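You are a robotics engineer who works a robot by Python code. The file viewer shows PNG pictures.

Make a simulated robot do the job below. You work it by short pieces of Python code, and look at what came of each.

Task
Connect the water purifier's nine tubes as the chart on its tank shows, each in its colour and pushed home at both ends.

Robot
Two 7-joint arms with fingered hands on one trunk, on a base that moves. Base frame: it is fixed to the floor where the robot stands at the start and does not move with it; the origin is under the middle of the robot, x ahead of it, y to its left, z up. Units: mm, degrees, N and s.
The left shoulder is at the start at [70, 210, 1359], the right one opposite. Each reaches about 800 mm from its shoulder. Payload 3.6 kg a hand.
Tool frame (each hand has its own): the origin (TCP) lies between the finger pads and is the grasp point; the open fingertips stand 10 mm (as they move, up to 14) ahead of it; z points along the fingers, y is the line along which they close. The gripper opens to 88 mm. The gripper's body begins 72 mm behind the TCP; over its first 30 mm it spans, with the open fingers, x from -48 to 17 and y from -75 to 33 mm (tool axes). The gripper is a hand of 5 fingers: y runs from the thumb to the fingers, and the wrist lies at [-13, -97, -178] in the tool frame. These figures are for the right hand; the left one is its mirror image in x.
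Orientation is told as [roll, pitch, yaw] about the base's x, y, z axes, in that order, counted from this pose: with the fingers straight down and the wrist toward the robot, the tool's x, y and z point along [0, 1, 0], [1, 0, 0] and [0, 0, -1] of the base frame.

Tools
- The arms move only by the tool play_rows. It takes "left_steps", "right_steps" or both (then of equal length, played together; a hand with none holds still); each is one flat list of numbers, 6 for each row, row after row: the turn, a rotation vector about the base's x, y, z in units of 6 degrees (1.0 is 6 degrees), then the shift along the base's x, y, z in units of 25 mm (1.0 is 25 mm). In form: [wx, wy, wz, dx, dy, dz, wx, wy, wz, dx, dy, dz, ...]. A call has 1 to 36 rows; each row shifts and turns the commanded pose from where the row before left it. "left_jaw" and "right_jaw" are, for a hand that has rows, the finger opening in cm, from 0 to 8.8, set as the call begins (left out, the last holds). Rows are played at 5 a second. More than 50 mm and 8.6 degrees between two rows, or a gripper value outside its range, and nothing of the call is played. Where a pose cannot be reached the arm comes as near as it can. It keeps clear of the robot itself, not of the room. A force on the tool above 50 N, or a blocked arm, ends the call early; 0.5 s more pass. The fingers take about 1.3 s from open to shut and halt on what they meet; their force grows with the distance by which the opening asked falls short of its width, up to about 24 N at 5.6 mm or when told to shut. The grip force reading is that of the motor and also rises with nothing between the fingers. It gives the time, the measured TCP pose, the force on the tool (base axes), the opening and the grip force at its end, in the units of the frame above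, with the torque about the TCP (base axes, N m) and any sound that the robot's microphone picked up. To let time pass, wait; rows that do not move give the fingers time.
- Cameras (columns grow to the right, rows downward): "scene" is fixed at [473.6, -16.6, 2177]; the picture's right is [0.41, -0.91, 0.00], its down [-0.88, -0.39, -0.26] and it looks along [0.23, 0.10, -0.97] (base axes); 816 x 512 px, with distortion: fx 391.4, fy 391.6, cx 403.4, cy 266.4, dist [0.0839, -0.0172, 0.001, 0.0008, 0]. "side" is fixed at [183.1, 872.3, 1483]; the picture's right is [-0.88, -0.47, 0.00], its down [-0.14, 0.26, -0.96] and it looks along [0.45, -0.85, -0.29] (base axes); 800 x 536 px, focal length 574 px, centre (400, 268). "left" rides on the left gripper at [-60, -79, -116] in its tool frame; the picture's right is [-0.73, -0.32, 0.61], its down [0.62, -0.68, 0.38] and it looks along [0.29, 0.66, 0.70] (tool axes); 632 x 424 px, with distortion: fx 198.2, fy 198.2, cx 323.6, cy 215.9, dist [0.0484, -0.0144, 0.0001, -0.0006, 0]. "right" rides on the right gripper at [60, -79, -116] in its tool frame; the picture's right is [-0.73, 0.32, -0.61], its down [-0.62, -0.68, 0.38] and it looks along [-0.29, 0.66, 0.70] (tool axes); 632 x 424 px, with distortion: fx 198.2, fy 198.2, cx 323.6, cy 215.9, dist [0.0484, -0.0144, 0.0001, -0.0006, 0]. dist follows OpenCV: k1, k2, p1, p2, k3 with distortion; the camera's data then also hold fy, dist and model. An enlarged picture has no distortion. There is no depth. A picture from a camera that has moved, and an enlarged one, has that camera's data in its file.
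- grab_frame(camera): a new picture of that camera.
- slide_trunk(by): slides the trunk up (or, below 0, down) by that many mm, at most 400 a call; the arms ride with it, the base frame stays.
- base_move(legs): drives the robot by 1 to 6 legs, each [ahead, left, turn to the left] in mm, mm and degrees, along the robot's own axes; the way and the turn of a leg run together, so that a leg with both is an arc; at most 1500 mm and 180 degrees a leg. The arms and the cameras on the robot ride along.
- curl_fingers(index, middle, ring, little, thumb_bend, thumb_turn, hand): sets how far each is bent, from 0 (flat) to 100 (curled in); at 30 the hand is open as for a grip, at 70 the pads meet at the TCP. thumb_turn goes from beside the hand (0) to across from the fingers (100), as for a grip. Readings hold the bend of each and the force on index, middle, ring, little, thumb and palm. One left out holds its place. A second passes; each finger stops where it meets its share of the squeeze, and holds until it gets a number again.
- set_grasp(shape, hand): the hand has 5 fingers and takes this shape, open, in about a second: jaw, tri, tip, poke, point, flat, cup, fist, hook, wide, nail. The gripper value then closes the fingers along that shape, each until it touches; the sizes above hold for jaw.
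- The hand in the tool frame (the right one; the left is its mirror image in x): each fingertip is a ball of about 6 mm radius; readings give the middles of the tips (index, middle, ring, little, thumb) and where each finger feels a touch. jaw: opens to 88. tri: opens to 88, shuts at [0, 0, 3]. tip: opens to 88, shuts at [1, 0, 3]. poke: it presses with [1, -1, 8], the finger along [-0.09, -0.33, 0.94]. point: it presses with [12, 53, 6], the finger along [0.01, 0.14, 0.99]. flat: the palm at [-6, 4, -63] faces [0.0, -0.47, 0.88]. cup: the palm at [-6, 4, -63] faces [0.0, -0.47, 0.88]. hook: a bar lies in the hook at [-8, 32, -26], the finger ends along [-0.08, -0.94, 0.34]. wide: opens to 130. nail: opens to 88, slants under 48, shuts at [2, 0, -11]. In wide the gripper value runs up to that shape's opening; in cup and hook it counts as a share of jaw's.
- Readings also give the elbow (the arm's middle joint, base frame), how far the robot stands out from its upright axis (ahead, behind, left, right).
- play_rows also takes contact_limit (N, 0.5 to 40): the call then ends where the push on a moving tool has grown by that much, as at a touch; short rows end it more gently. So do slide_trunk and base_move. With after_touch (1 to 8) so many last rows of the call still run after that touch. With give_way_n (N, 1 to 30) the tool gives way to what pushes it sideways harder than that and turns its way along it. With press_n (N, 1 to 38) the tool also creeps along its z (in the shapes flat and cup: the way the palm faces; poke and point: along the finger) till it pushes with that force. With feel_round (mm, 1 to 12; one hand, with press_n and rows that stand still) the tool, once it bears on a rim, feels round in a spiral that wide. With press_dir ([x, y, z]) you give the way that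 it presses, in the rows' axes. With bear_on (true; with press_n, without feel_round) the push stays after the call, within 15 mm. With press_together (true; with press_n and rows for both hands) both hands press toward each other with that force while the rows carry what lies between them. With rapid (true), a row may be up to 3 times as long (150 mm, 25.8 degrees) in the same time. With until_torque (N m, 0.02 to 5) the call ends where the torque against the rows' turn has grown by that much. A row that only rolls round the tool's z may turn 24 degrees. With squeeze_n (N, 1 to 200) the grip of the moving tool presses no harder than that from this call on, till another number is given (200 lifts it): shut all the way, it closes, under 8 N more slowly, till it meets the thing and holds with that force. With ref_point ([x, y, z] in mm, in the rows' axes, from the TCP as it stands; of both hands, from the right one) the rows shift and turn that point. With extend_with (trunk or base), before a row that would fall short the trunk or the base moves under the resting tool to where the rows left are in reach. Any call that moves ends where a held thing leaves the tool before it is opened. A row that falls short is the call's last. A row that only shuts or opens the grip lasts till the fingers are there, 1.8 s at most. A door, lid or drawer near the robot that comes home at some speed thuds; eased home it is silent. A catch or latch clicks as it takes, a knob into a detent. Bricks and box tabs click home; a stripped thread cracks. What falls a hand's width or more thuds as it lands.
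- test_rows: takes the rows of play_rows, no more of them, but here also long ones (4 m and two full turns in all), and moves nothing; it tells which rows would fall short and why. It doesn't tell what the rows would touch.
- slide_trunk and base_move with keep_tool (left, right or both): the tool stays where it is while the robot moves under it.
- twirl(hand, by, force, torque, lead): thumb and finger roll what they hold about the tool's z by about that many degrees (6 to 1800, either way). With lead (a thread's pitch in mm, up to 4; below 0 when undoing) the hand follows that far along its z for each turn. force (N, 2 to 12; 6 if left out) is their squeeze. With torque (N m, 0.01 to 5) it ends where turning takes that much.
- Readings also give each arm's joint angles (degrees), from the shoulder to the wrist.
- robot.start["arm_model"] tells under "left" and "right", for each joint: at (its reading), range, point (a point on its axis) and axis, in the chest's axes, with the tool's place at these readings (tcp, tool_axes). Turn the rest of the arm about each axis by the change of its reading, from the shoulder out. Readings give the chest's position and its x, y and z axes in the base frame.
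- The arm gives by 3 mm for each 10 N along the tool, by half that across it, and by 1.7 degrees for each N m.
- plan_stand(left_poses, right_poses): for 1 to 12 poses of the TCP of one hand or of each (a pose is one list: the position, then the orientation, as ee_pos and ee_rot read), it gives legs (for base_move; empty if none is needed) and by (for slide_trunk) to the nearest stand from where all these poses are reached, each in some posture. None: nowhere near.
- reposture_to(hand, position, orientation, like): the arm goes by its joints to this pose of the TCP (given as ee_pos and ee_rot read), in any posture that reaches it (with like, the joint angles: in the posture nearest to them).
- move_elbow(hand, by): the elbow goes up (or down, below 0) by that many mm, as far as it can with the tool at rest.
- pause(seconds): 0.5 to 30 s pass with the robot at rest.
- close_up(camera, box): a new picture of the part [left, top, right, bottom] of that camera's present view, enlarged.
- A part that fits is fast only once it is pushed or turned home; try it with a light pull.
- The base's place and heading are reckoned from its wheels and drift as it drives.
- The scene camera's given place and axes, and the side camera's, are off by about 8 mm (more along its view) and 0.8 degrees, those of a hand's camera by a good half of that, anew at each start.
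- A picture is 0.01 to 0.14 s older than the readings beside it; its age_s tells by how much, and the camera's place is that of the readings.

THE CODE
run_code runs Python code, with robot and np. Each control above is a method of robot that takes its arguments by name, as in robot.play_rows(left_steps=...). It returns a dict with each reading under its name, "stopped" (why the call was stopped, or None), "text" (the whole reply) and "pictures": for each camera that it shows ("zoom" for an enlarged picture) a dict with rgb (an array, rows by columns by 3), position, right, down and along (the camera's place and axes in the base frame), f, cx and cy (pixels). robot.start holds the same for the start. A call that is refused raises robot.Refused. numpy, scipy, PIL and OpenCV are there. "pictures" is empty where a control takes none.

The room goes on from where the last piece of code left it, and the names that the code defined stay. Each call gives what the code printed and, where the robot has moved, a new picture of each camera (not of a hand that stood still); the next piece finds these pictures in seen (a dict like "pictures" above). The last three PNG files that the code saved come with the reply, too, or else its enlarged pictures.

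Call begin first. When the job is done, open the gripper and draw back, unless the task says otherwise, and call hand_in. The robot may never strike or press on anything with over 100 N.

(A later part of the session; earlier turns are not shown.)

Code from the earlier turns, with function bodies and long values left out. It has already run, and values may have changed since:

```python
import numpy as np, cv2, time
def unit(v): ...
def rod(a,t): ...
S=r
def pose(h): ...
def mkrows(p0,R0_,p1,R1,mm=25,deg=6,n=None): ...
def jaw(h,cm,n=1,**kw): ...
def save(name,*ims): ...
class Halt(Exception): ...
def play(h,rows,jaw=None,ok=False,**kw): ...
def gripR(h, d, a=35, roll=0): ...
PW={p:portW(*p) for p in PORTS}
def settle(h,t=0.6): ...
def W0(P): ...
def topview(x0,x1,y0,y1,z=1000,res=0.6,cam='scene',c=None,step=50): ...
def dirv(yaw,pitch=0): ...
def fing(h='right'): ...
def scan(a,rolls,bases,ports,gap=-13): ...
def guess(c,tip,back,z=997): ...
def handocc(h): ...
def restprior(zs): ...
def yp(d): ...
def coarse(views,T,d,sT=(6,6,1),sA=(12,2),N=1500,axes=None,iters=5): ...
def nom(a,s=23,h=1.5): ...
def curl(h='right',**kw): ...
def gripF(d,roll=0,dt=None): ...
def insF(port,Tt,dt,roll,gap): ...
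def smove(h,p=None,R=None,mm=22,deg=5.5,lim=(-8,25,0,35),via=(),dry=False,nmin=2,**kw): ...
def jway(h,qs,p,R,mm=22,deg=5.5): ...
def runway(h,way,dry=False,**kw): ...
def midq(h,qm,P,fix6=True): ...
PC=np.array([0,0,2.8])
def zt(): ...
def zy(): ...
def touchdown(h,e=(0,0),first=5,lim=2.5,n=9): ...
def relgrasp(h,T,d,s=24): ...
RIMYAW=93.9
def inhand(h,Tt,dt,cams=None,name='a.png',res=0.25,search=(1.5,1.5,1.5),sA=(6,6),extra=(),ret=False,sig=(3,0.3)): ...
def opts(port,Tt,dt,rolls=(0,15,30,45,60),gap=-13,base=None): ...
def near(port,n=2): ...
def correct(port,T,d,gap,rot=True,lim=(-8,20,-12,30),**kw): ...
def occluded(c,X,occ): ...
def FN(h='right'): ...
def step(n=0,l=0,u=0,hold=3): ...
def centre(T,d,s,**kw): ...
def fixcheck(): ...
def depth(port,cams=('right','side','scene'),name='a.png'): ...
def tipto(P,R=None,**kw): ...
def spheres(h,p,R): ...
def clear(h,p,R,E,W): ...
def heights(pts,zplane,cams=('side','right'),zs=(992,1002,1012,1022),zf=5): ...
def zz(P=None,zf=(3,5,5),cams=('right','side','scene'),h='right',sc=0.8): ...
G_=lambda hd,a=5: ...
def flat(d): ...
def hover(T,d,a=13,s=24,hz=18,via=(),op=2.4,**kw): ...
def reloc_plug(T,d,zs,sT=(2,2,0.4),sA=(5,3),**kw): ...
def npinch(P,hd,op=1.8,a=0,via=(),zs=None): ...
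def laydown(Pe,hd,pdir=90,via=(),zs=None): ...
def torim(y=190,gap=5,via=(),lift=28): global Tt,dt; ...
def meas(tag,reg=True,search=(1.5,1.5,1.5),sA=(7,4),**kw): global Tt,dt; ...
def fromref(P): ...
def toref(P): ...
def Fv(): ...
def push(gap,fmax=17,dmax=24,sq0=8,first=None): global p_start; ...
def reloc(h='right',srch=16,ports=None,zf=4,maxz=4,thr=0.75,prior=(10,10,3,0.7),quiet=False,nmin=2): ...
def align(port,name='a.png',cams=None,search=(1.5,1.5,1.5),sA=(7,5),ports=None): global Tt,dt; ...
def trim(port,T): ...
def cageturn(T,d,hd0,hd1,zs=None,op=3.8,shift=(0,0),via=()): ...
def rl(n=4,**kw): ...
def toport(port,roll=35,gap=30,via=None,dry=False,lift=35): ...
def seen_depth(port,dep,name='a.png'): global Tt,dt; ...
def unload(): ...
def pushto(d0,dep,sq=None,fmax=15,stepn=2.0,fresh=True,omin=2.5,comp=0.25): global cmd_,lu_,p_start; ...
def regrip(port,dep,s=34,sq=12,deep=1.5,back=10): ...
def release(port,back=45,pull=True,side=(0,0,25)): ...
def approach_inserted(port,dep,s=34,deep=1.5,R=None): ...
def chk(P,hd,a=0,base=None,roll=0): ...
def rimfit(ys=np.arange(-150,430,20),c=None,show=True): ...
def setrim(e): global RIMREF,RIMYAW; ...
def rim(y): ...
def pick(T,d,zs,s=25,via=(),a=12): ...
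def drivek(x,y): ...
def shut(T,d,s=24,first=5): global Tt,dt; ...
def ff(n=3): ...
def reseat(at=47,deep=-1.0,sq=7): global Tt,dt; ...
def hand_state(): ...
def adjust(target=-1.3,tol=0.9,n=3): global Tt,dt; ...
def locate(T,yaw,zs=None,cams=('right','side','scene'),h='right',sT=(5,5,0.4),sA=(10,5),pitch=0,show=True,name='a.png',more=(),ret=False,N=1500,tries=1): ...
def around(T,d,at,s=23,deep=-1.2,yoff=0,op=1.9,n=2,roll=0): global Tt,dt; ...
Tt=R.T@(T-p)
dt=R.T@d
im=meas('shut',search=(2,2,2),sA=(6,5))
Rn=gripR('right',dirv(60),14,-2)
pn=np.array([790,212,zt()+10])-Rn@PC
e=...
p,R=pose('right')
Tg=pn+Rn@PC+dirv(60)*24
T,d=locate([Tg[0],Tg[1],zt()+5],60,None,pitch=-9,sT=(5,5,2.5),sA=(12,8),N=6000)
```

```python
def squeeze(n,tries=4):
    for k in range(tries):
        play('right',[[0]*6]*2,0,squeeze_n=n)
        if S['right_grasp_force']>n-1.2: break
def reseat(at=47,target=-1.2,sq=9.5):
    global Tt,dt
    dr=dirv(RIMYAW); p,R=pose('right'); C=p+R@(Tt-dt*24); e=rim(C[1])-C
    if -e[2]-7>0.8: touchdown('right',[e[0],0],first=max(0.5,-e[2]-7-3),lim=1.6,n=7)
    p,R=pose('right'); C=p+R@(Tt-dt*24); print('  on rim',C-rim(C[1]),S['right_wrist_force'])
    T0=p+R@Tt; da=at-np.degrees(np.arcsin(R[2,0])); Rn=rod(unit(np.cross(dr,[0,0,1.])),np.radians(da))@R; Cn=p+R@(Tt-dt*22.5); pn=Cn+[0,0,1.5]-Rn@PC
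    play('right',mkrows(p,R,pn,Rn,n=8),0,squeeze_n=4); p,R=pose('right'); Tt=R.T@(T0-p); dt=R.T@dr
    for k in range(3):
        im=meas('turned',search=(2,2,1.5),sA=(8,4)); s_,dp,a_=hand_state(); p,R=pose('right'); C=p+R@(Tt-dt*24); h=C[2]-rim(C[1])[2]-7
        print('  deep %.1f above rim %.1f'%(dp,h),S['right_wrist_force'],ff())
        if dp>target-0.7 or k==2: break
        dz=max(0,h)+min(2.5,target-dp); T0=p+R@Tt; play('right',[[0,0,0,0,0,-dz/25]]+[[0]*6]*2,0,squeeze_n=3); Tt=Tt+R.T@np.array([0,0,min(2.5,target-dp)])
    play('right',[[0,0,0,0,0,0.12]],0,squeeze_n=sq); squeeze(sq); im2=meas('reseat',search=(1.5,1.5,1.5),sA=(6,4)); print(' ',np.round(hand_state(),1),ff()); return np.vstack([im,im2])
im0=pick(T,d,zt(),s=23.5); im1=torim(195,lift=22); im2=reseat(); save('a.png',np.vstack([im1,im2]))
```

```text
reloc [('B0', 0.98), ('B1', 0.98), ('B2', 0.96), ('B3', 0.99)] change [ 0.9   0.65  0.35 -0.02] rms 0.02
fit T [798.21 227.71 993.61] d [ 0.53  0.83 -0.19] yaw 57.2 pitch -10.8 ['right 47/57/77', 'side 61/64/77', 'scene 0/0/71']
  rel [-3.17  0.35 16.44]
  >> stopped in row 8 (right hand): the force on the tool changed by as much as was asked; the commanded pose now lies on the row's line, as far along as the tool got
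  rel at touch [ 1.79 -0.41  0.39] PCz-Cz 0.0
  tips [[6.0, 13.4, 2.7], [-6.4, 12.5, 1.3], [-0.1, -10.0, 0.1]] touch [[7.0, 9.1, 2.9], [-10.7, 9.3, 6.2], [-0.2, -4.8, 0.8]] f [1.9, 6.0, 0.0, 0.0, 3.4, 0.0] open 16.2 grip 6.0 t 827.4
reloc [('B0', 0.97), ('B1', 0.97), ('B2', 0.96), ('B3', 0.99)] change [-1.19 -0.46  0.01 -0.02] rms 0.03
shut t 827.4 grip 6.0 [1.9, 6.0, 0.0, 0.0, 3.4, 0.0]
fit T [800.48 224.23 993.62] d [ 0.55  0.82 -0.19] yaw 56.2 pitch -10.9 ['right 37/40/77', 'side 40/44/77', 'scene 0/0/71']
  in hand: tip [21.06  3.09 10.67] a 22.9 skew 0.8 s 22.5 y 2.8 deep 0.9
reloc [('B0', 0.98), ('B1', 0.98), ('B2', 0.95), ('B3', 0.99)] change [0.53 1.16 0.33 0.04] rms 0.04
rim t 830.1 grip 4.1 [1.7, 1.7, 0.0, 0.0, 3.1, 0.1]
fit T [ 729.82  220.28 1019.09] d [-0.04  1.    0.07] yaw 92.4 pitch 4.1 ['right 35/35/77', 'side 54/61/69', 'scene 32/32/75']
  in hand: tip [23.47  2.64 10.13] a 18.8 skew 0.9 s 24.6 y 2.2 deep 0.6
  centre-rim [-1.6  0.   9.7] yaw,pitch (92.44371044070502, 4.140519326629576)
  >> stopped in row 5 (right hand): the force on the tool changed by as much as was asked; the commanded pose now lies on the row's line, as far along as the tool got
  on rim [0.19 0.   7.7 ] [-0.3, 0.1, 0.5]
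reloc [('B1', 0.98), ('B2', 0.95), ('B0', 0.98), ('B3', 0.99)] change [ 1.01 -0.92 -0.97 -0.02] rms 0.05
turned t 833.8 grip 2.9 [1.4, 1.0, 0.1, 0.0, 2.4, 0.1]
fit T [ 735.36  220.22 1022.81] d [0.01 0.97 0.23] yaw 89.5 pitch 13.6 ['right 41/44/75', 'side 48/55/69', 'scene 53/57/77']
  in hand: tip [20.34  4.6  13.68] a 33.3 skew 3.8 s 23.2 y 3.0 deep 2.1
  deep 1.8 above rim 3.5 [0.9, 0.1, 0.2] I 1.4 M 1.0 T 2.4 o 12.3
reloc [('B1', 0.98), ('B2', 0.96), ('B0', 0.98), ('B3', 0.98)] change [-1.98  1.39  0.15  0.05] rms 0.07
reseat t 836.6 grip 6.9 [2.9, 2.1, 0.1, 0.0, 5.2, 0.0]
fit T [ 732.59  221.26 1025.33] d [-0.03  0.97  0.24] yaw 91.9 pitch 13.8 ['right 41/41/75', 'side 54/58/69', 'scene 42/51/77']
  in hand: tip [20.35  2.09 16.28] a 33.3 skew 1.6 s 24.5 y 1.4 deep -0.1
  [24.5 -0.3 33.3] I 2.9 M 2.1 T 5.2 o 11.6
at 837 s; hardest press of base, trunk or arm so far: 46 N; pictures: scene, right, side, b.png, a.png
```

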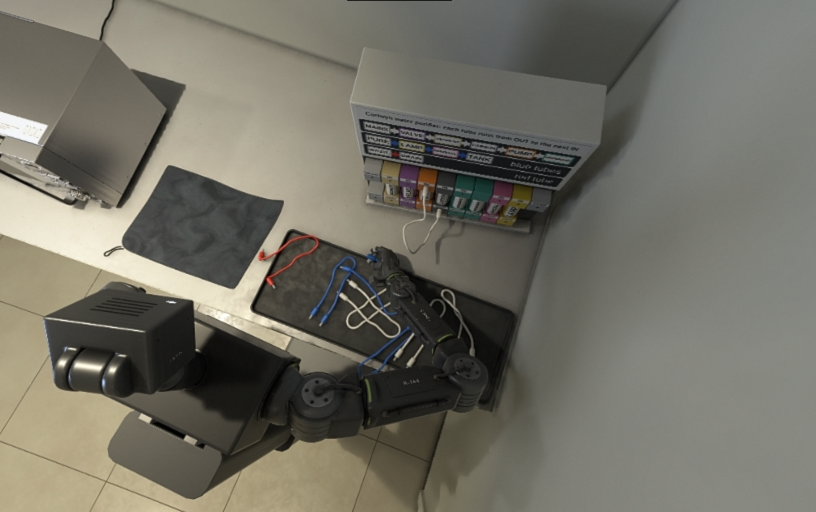

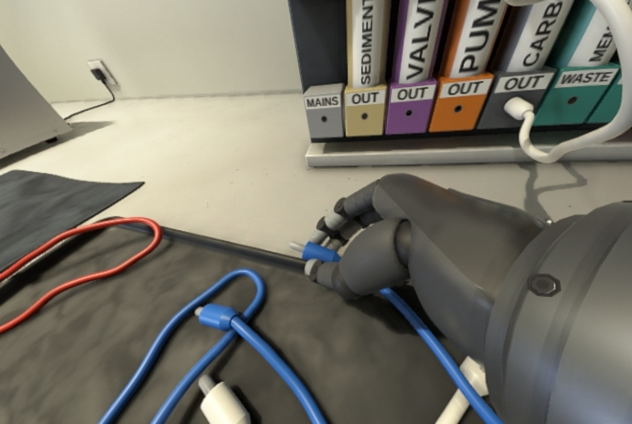

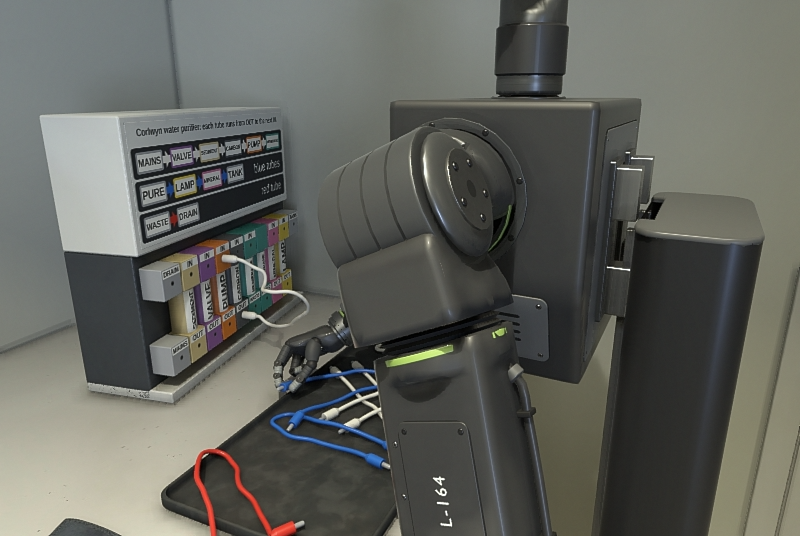

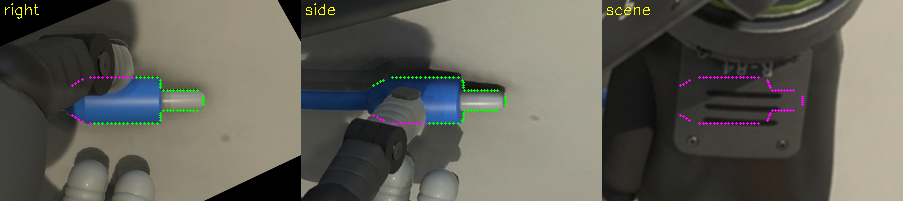

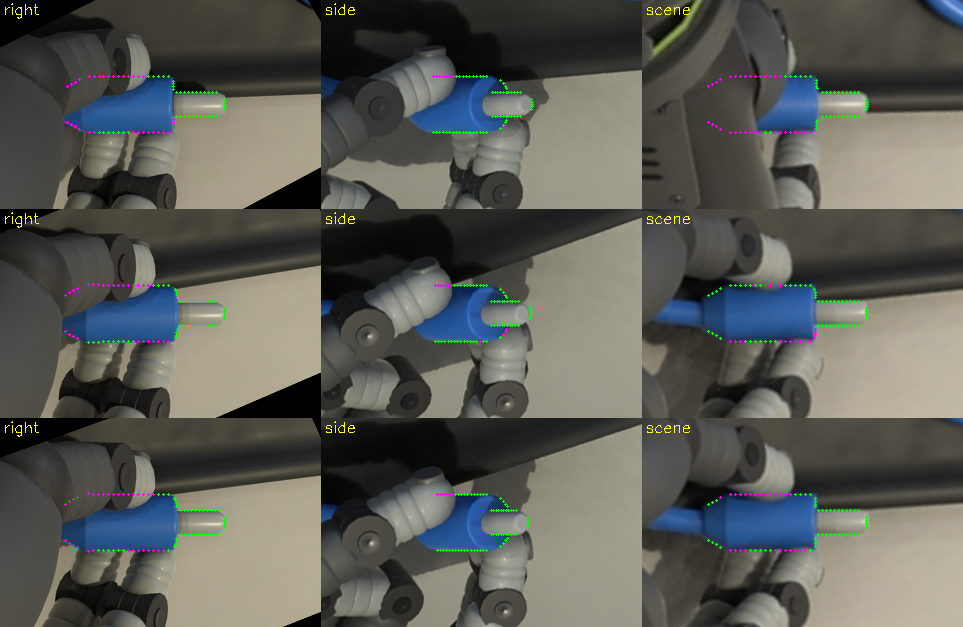

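```python
import inspect,time
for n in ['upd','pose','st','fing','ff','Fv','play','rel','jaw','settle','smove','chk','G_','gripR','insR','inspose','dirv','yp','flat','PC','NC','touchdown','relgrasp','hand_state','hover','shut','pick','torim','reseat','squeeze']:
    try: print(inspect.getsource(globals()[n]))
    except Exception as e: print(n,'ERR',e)
```

```text
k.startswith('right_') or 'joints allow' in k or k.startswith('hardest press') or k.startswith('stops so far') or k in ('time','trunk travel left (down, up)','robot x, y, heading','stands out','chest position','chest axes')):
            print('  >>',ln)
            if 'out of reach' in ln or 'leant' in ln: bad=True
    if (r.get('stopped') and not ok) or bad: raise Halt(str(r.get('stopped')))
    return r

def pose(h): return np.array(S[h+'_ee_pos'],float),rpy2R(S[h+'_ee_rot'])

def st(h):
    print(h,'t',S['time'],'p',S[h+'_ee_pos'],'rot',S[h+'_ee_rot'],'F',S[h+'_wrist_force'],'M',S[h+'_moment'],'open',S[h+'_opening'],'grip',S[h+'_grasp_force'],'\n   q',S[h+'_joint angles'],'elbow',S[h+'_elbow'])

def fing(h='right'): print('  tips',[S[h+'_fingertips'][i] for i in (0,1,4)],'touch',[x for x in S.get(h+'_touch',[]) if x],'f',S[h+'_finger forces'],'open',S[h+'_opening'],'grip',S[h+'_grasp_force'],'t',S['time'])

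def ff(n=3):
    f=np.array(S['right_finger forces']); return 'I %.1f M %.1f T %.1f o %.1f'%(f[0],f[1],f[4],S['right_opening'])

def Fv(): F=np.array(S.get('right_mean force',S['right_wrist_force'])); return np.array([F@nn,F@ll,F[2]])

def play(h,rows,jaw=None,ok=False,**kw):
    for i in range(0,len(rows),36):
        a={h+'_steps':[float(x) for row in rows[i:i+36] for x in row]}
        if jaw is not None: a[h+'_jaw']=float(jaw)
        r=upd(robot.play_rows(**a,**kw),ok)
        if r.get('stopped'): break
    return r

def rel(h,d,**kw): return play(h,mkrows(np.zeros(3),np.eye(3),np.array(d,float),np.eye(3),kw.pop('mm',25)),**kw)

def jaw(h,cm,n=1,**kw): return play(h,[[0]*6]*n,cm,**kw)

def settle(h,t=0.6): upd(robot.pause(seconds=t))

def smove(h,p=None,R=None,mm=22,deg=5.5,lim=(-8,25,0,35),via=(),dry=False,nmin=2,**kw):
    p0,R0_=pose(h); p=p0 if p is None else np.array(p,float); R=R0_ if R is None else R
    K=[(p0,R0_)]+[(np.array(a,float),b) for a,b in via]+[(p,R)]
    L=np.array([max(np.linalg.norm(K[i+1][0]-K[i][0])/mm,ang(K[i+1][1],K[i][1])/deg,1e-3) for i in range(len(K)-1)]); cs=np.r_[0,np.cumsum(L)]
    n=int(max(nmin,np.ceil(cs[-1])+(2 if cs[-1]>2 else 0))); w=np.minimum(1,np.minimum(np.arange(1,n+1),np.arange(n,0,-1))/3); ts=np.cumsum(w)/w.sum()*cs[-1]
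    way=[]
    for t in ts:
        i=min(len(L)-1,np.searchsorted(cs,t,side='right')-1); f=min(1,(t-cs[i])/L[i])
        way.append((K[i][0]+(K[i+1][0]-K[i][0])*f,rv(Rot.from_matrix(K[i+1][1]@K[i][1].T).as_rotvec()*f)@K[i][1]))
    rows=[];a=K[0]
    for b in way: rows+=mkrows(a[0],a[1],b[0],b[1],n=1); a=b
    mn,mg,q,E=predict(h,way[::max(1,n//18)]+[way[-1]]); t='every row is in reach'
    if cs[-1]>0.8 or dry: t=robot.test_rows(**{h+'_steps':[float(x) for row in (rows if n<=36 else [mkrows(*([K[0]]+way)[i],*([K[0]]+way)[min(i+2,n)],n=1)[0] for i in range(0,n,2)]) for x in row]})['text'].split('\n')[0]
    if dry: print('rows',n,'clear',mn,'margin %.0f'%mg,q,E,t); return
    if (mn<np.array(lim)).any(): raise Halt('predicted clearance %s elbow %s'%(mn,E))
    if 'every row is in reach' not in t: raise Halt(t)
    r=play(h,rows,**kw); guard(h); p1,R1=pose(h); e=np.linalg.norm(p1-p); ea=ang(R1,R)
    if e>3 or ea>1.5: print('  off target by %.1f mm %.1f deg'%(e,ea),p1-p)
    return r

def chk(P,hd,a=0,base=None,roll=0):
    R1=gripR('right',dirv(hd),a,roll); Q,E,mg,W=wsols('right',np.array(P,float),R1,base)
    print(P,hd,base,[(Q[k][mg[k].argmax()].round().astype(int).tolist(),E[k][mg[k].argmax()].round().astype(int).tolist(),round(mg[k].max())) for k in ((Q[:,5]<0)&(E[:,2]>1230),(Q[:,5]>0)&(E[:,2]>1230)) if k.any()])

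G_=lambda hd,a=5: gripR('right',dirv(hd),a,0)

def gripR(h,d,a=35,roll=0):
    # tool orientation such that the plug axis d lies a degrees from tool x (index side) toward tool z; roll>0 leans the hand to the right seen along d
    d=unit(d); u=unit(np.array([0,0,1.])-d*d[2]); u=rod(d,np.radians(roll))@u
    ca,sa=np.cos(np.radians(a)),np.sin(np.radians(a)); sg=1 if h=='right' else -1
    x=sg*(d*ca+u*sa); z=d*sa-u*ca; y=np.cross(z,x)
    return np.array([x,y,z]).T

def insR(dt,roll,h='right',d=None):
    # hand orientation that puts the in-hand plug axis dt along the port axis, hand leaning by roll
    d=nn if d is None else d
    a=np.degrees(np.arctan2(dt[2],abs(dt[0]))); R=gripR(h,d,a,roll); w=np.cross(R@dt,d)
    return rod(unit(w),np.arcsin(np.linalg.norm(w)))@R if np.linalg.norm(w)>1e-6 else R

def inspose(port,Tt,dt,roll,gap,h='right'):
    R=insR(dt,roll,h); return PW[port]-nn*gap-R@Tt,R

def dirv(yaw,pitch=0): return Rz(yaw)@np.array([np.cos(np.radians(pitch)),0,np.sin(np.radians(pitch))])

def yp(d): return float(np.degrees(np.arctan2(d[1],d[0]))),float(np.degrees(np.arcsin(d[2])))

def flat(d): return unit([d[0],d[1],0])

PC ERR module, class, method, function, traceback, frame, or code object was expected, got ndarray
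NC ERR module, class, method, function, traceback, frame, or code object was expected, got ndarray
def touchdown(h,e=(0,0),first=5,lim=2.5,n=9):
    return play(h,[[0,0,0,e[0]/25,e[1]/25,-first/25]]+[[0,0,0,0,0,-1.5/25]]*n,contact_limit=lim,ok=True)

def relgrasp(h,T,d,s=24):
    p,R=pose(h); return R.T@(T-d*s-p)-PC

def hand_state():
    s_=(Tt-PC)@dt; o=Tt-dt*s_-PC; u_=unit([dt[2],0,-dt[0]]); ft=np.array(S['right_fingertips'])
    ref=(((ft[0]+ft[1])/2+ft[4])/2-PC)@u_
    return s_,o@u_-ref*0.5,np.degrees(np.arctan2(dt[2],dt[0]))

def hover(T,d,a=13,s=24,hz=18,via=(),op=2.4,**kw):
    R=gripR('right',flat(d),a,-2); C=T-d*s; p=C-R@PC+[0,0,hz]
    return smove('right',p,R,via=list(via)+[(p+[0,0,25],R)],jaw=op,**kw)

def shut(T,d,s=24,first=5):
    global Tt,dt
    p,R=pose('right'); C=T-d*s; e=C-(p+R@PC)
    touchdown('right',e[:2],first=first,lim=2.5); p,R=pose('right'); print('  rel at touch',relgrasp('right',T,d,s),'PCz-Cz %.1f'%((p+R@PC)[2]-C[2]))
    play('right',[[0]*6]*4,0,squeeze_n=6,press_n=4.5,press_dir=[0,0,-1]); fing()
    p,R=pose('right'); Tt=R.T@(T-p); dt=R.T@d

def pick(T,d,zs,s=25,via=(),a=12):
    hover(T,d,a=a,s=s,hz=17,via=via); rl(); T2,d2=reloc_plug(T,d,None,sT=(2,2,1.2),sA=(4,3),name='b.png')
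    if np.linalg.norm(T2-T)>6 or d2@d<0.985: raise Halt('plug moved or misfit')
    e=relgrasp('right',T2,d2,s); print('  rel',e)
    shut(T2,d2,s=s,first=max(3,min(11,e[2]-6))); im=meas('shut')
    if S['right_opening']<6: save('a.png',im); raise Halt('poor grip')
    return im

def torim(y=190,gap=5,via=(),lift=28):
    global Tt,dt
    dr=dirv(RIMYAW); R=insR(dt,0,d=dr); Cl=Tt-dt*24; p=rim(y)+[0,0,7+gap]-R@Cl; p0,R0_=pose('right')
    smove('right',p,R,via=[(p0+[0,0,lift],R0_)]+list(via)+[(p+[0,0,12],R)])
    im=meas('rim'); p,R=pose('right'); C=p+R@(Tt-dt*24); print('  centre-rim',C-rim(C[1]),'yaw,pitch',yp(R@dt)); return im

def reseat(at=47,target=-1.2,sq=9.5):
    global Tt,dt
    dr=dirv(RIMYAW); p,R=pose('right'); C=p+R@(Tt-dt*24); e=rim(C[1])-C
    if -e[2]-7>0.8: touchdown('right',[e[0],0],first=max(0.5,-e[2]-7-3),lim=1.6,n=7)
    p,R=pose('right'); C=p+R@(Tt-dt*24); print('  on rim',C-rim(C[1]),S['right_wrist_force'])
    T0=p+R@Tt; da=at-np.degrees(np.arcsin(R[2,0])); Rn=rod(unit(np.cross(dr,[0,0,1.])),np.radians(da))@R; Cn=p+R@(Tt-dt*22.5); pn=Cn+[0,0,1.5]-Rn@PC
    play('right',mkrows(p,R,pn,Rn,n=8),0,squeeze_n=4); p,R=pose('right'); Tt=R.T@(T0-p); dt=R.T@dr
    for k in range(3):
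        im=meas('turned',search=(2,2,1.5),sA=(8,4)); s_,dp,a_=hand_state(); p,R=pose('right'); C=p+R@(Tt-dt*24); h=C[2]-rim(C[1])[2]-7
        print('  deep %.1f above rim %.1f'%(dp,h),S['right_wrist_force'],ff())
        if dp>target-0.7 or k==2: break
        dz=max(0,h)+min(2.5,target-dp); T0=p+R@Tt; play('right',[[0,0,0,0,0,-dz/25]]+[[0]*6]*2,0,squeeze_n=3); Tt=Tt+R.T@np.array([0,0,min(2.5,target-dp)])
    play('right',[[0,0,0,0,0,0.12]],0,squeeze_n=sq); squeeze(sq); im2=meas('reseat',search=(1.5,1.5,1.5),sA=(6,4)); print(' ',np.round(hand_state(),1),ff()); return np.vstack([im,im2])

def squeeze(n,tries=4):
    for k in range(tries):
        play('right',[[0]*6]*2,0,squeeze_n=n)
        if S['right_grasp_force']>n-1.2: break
at 837 s; hardest press of base, trunk or arm so far: 46 N; pictures: none, as the robot has not moved
```

```python
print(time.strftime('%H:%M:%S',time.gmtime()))
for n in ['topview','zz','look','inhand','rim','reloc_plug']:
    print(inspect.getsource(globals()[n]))
p,R=pose('right'); C=p+R@(Tt-dt*24); print(C,C-rim(C[1]),yp(R@dt),hand_state(),ff())
im=zz(C,zf=(2,5,5)); save('a.png',im)
```

```text
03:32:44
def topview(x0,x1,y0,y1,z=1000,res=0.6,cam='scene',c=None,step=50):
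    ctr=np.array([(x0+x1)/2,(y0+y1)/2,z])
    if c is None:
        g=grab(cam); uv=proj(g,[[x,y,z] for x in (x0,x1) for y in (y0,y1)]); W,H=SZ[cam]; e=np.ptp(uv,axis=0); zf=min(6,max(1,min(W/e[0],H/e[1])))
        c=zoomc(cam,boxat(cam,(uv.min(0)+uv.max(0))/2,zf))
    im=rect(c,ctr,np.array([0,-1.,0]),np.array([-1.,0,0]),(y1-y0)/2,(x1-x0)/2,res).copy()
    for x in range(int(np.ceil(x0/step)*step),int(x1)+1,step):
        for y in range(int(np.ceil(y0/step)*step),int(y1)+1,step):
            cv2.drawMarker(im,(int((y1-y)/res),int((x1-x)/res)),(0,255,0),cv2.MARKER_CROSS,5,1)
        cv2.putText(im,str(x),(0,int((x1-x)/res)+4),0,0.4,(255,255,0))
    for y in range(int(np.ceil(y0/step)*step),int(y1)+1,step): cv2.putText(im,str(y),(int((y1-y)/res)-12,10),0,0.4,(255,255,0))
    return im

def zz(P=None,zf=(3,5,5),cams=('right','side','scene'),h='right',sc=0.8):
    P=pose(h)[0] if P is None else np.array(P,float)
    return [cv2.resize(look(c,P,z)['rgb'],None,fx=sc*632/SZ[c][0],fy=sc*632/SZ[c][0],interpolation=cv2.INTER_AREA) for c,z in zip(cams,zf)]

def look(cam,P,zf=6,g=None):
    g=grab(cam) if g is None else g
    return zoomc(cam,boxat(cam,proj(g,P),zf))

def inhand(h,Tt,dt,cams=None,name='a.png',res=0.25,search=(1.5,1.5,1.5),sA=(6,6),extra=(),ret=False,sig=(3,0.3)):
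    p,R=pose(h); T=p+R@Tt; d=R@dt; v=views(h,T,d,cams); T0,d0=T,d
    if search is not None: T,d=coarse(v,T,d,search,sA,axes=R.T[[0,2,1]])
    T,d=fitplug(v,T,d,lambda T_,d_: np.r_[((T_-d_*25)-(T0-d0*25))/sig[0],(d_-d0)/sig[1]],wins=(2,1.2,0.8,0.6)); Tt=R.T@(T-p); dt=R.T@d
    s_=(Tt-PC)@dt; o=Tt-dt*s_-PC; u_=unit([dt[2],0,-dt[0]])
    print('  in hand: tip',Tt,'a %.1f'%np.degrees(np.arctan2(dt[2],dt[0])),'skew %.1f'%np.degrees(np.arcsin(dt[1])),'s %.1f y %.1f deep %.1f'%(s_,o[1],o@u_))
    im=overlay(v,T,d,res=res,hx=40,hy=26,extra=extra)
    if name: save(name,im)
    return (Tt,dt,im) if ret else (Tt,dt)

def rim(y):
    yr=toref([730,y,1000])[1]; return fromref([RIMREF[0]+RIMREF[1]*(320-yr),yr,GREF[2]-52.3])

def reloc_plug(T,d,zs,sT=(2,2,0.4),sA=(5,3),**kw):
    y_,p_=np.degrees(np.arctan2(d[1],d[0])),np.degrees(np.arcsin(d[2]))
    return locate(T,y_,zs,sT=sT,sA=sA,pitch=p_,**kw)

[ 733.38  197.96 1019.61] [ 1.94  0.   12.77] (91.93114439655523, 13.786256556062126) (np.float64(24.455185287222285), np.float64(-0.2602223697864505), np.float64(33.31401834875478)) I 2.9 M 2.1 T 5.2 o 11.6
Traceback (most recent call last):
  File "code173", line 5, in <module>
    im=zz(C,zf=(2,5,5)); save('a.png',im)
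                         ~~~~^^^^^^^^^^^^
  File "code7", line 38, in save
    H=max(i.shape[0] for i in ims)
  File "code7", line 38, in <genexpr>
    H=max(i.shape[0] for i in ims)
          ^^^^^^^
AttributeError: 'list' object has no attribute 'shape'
at 837 s; hardest press of base, trunk or arm so far: 46 N; pictures: 2348_zoom.png, 2350_zoom.png, 2352_zoom.png
```

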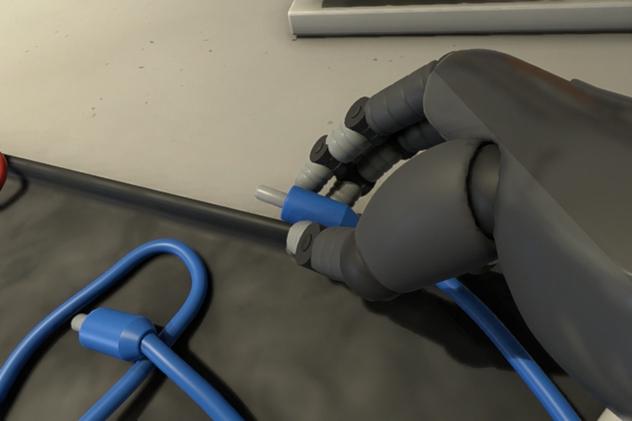

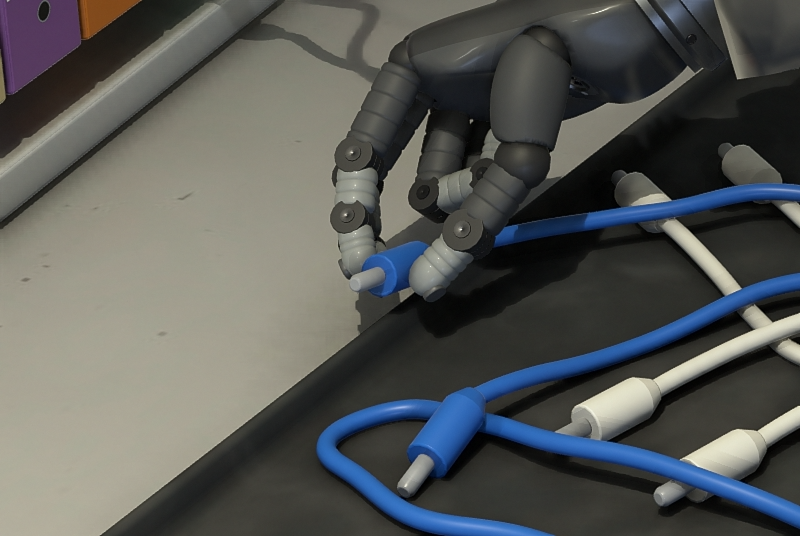

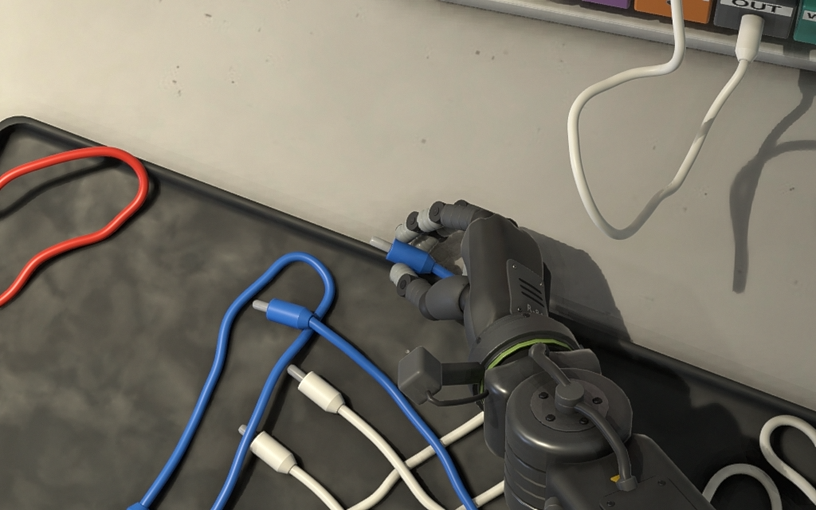

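```python
p,R=pose('right'); C=p+R@(Tt-dt*24); e=rim(C[1])-C
play('right',[[0,0,0,e[0]/25,0,-3.0/25]]+[[0]*6]*1)
print(S['right_wrist_force'],ff())
play('right',[[0,0,0,0,0,-1.5/25]]*2+[[0]*6]*2,0,squeeze_n=4); print(S['right_wrist_force'],ff())
p,R=pose('right'); Cl=Tt-dt*24; dt=R.T@dirv(92,6); Tt=Cl+dt*24
im=meas('down',search=(2,2,1.5),sA=(10,4)); p,R=pose('right'); C=p+R@(Tt-dt*24); print(C-rim(C[1]),yp(R@dt),hand_state()); save('a.png',im)
```

```text
[-0.6, -0.3, -0.2] I 2.7 M 2.2 T 5.2 o 11.6
[-0.4, 0.3, 0.3] I 1.6 M 0.9 T 2.0 o 11.3
reloc [('B1', 0.98), ('B2', 0.95), ('B0', 0.97), ('B3', 0.99)] change [ 0.59 -1.63 -0.26  0.04] rms 0.05
down t 838.5 grip 3.0 [1.6, 0.9, 0.1, 0.0, 2.0, 0.0]
fit T [ 730.92  221.15 1017.11] d [-0.03  0.99  0.1 ] yaw 91.5 pitch 5.9 ['right 39/39/73', 'side 41/55/69', 'scene 40/40/75']
  in hand: tip [17.34  2.94 17.63] a 41.2 skew 2.0 s 22.9 y 2.1 deep 0.3
[-0.47 -0.    8.06] (91.49532994923742, 5.902917506357649) (np.float64(22.903434364528884), np.float64(-0.14858543787853556), np.float64(41.20045526821784))
at 839 s; hardest press of base, trunk or arm so far: 46 N; pictures: scene, right, side, a.png
```

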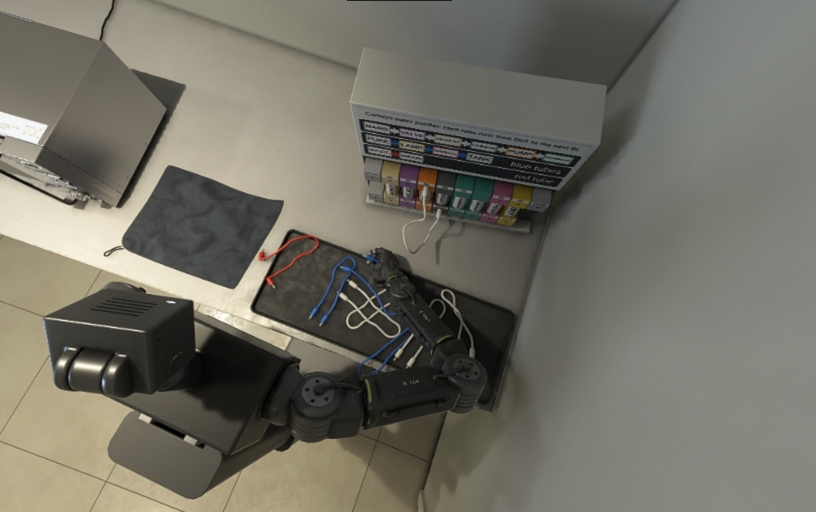

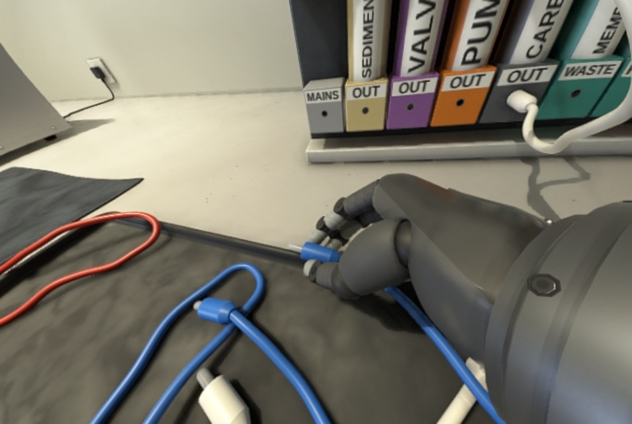

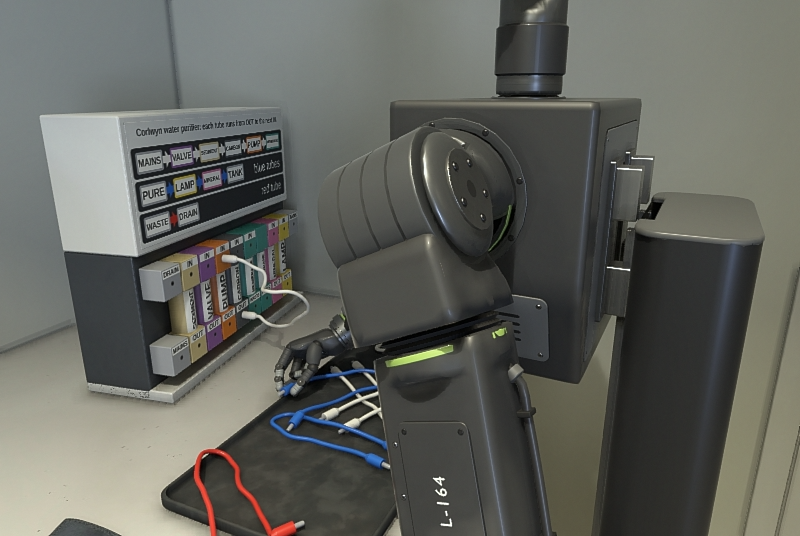

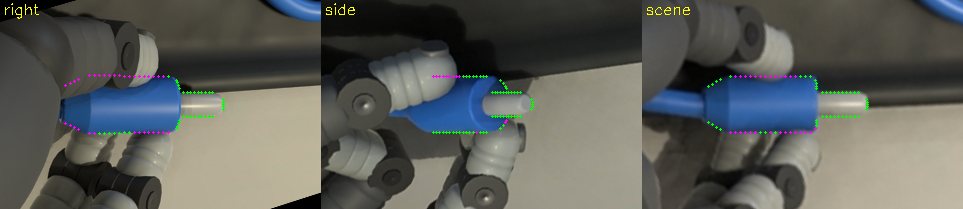

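```python
play('right',[[0,0,0,0,0.4/25,-1.5/25]]+[[0]*6]*2,0,squeeze_n=4); print(S['right_wrist_force'],ff())
play('right',[[0]*6]*2,0,squeeze_n=9.5); squeeze(9.5); print(ff())
im=meas('down',search=(1.5,1.5,1.5),sA=(8,4)); p,R=pose('right'); C=p+R@(Tt-dt*24); print(C-rim(C[1]),yp(R@dt),hand_state()); save('a.png',im)
print(PW[('B',8)],PW[('T',7)],PW[('B',4)],PW[('T',3)])
```

```text
[-0.1, 0.0, 2.0] I 1.9 M 0.6 T 1.9 o 11.6
I 6.1 M 3.3 T 7.4 o 10.1
reloc [('B1', 0.99), ('B0', 0.99), ('B3', 0.99)] change [0.52 0.62 1.75 0.02] rms 0.04
down t 840.9 grip 9.0 [6.1, 3.3, 0.0, 0.0, 7.4, 0.1]
fit T [ 730.91  222.22 1015.93] d [-0.1   0.99  0.01] yaw 95.6 pitch 0.6 ['right 36/40/73', 'side 50/52/69', 'scene 41/46/75']
  in hand: tip [19.34  3.09 16.82] a 46.5 skew -2.1 s 23.3 y 4.0 deep 4.4
[ 0.73 -0.    7.35] (95.62597868044152, 0.609886654663283) (np.float64(23.34919987639193), np.float64(4.193172577035309), np.float64(46.47856628155813))
[ 989.15 -134.81 1060.63] [ 978.45  -85.97 1190.63] [ 946.38   60.56 1060.63] [ 935.69  109.41 1190.63]
at 841 s; hardest press of base, trunk or arm so far: 46 N; pictures: scene, side, a.png
```

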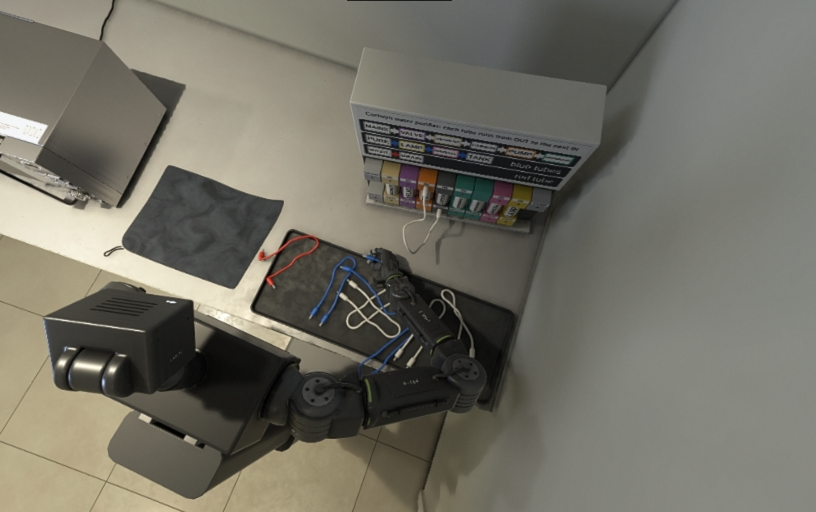

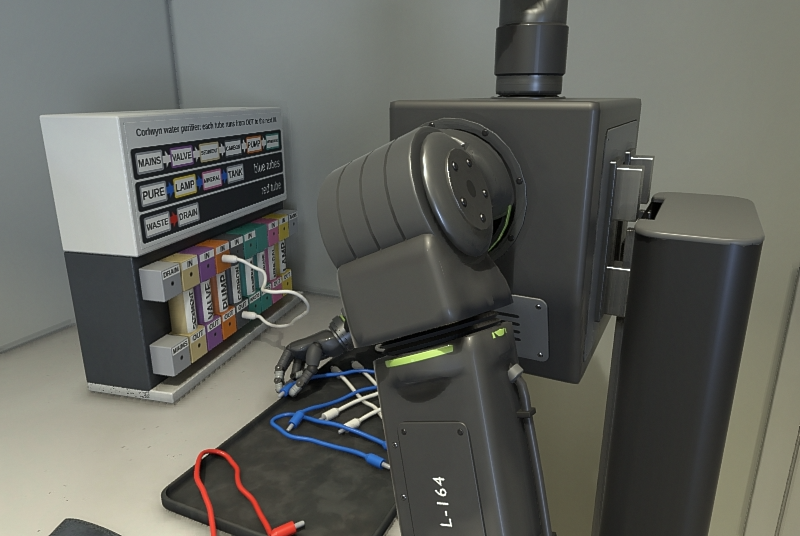

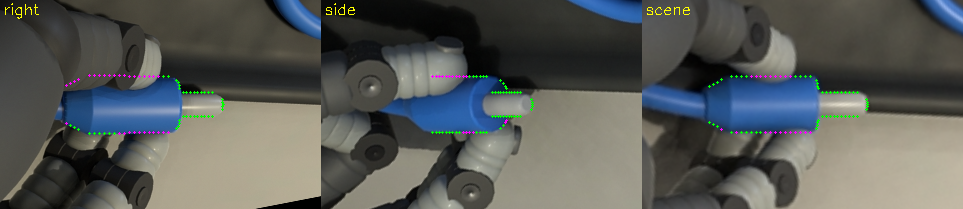

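```python
fing()
play('right',[[0,0,0,0,0,3/25]]*2+[[0]*6]*2); fing()
im=meas('up',search=(1.5,1.5,1.5),sA=(6,4)); print(hand_state())
settle('right',2); fing()
im2=meas('up2',reg=False,search=(1.5,1.5,1.5),sA=(6,4)); print(hand_state()); save('a.png',np.vstack([im,im2]))
p,R=pose('right'); save('b.png',*zz(p+R@(Tt-dt*24),zf=(4,6,6)))
```

```text
tips [[7.7, 12.4, 3.7], [-7.9, 9.6, 3.5], [0.5, -7.3, 1.4]] touch [[6.2, 10.4, 4.6], [-6.7, 7.5, 1.6], [1.8, -3.9, 1.3]] f [6.1, 3.3, 0.0, 0.0, 7.4, 0.1] open 10.1 grip 9.0 t 840.9
  tips [[7.7, 12.4, 3.7], [-7.0, 8.2, 3.2], [-0.3, -7.9, 1.8]] touch [[7.2, 8.7, 4.1], [-6.4, 6.6, 1.3], [0.7, -3.9, 0.9]] f [3.8, 2.2, 0.1, 0.0, 5.2, 0.0] open 8.8 grip 6.7 t 842.0
reloc [('B1', 0.99), ('B2', 0.97), ('B0', 0.99)] change [-0.23 -1.55 -1.86  0.01] rms 0.02
up t 842.0 grip 6.7 [3.8, 2.2, 0.1, 0.0, 5.2, 0.0]
fit T [ 730.88  220.11 1018.43] d [-0.09  1.   -0.01] yaw 94.9 pitch -0.7 ['right 27/33/73', 'side 38/51/69', 'scene 33/34/75']
  in hand: tip [15.34  0.82 18.09] a 47.8 skew -1.4 s 21.6 y 1.3 deep 1.1
(np.float64(21.6102621983341), np.float64(1.015889796717152), np.float64(47.779114136907424))
  tips [[7.7, 12.4, 3.7], [-7.0, 8.2, 3.2], [-0.3, -7.9, 1.8]] touch [[7.7, 9.3, 3.1], [-5.9, 6.8, 2.2], [0.7, -4.1, 0.9]] f [3.8, 2.2, 0.0, 0.0, 5.2, 0.0] open 8.8 grip 6.4 t 844.0
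up2 t 844.0 grip 6.4 [3.8, 2.2, 0.0, 0.0, 5.2, 0.0]
fit T [ 730.65  220.34 1018.39] d [-0.09  1.   -0.02] yaw 94.9 pitch -1.2 ['right 29/34/73', 'side 40/42/69', 'scene 31/34/75']
  in hand: tip [15.26  0.8  18.36] a 48.3 skew -1.4 s 21.7 y 1.3 deep 1.0
(np.float64(21.74147661611086), np.float64(0.9739440454303825), np.float64(48.28613657529364))
at 844 s; hardest press of base, trunk or arm so far: 46 N; pictures: scene, right, side, a.png, b.png
```

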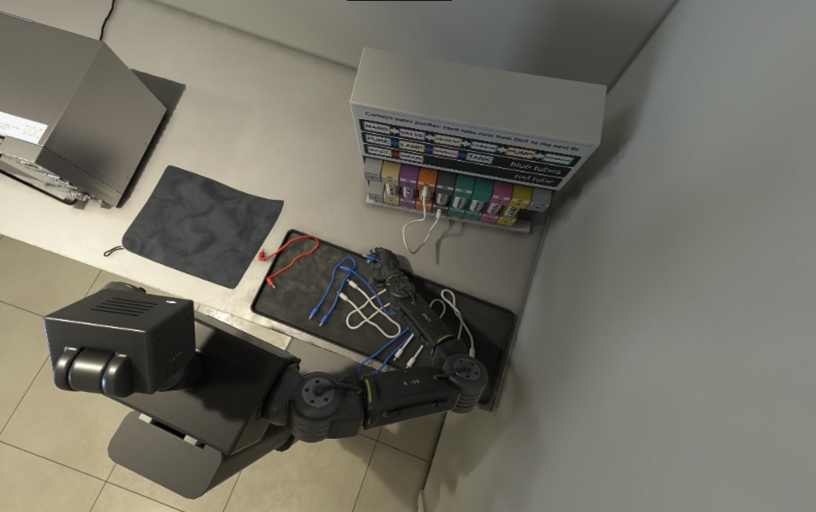

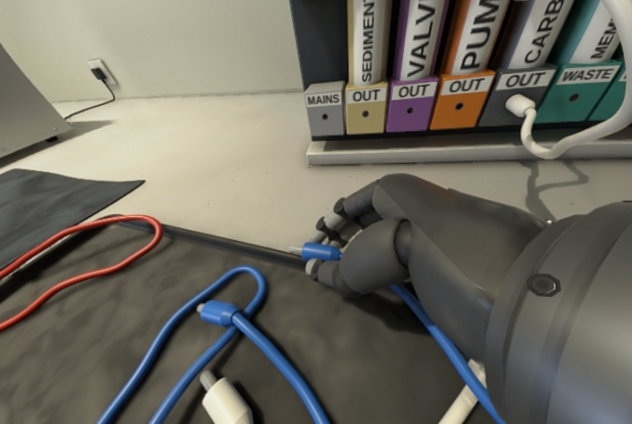

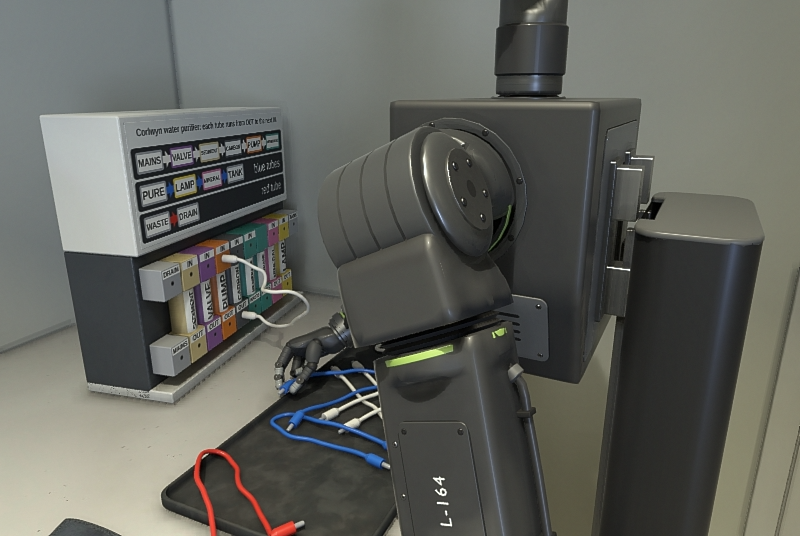

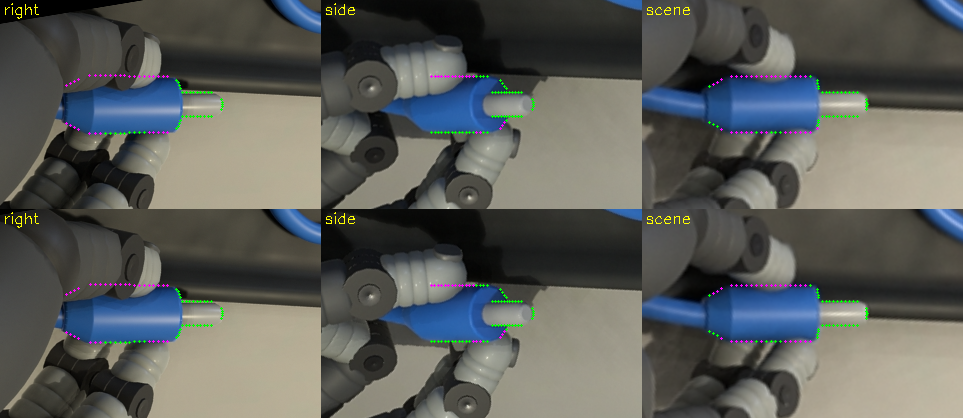

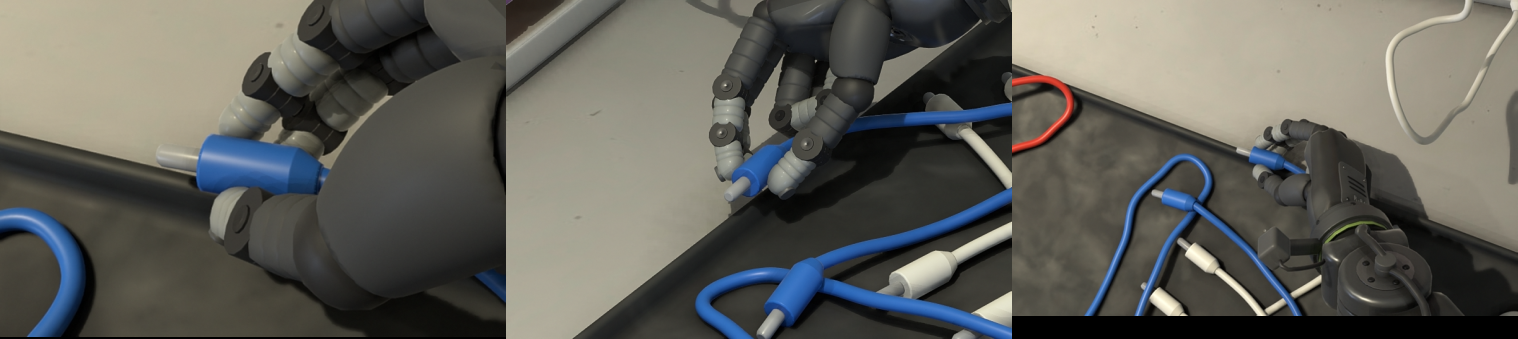

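```python
squeeze(9.5); fing()
im=meas('sq',reg=False,search=(1.5,1.5,1.5),sA=(6,4)); print(hand_state())
settle('right',1.5); fing()
im2=meas('sq2',reg=False,search=(1.5,1.5,1.5),sA=(6,4)); print(hand_state()); save('a.png',np.vstack([im,im2]))
save('b.png',topview(400,1020,-260,420,res=0.8))
```

```text
tips [[7.7, 12.4, 3.7], [-7.0, 8.2, 3.2], [-0.3, -7.9, 1.8]] touch [[7.1, 9.3, 4.2], [-6.5, 6.9, 1.6], [1.7, -4.4, 0.7]] f [3.8, 2.2, 0.0, 0.0, 5.2, 0.1] open 8.8 grip 6.7 t 845.9
sq t 845.9 grip 6.7 [3.8, 2.2, 0.0, 0.0, 5.2, 0.1]
fit T [ 730.65  220.32 1018.34] d [-0.08  1.   -0.02] yaw 94.8 pitch -1.4 ['right 29/34/73', 'side 39/42/69', 'scene 31/34/75']
  in hand: tip [15.22  0.8  18.37] a 48.5 skew -1.3 s 21.7 y 1.3 deep 1.1
(np.float64(21.723358965749938), np.float64(1.0020541478052833), np.float64(48.482376548170464))
  tips [[7.7, 12.4, 3.7], [-7.0, 8.2, 3.2], [-0.3, -7.9, 1.8]] touch [[7.0, 9.3, 4.0], [-6.0, 7.4, 1.9], [1.5, -4.1, 0.7]] f [3.8, 2.3, 0.1, 0.1, 5.2, 0.0] open 8.8 grip 6.3 t 847.4
sq2 t 847.4 grip 6.3 [3.8, 2.3, 0.1, 0.1, 5.2, 0.0]
fit T [ 730.64  220.34 1018.37] d [-0.09  1.   -0.02] yaw 94.9 pitch -1.3 ['right 29/34/73', 'side 40/41/69', 'scene 31/34/75']
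  in hand: tip [15.25  0.79 18.37] a 48.4 skew -1.4 s 21.7 y 1.3 deep 1.1
(np.float64(21.742713717292816), np.float64(0.9837499984604314), np.float64(48.361739087832554))
at 847 s; hardest press of base, trunk or arm so far: 46 N; pictures: scene, side, a.png, b.png
```

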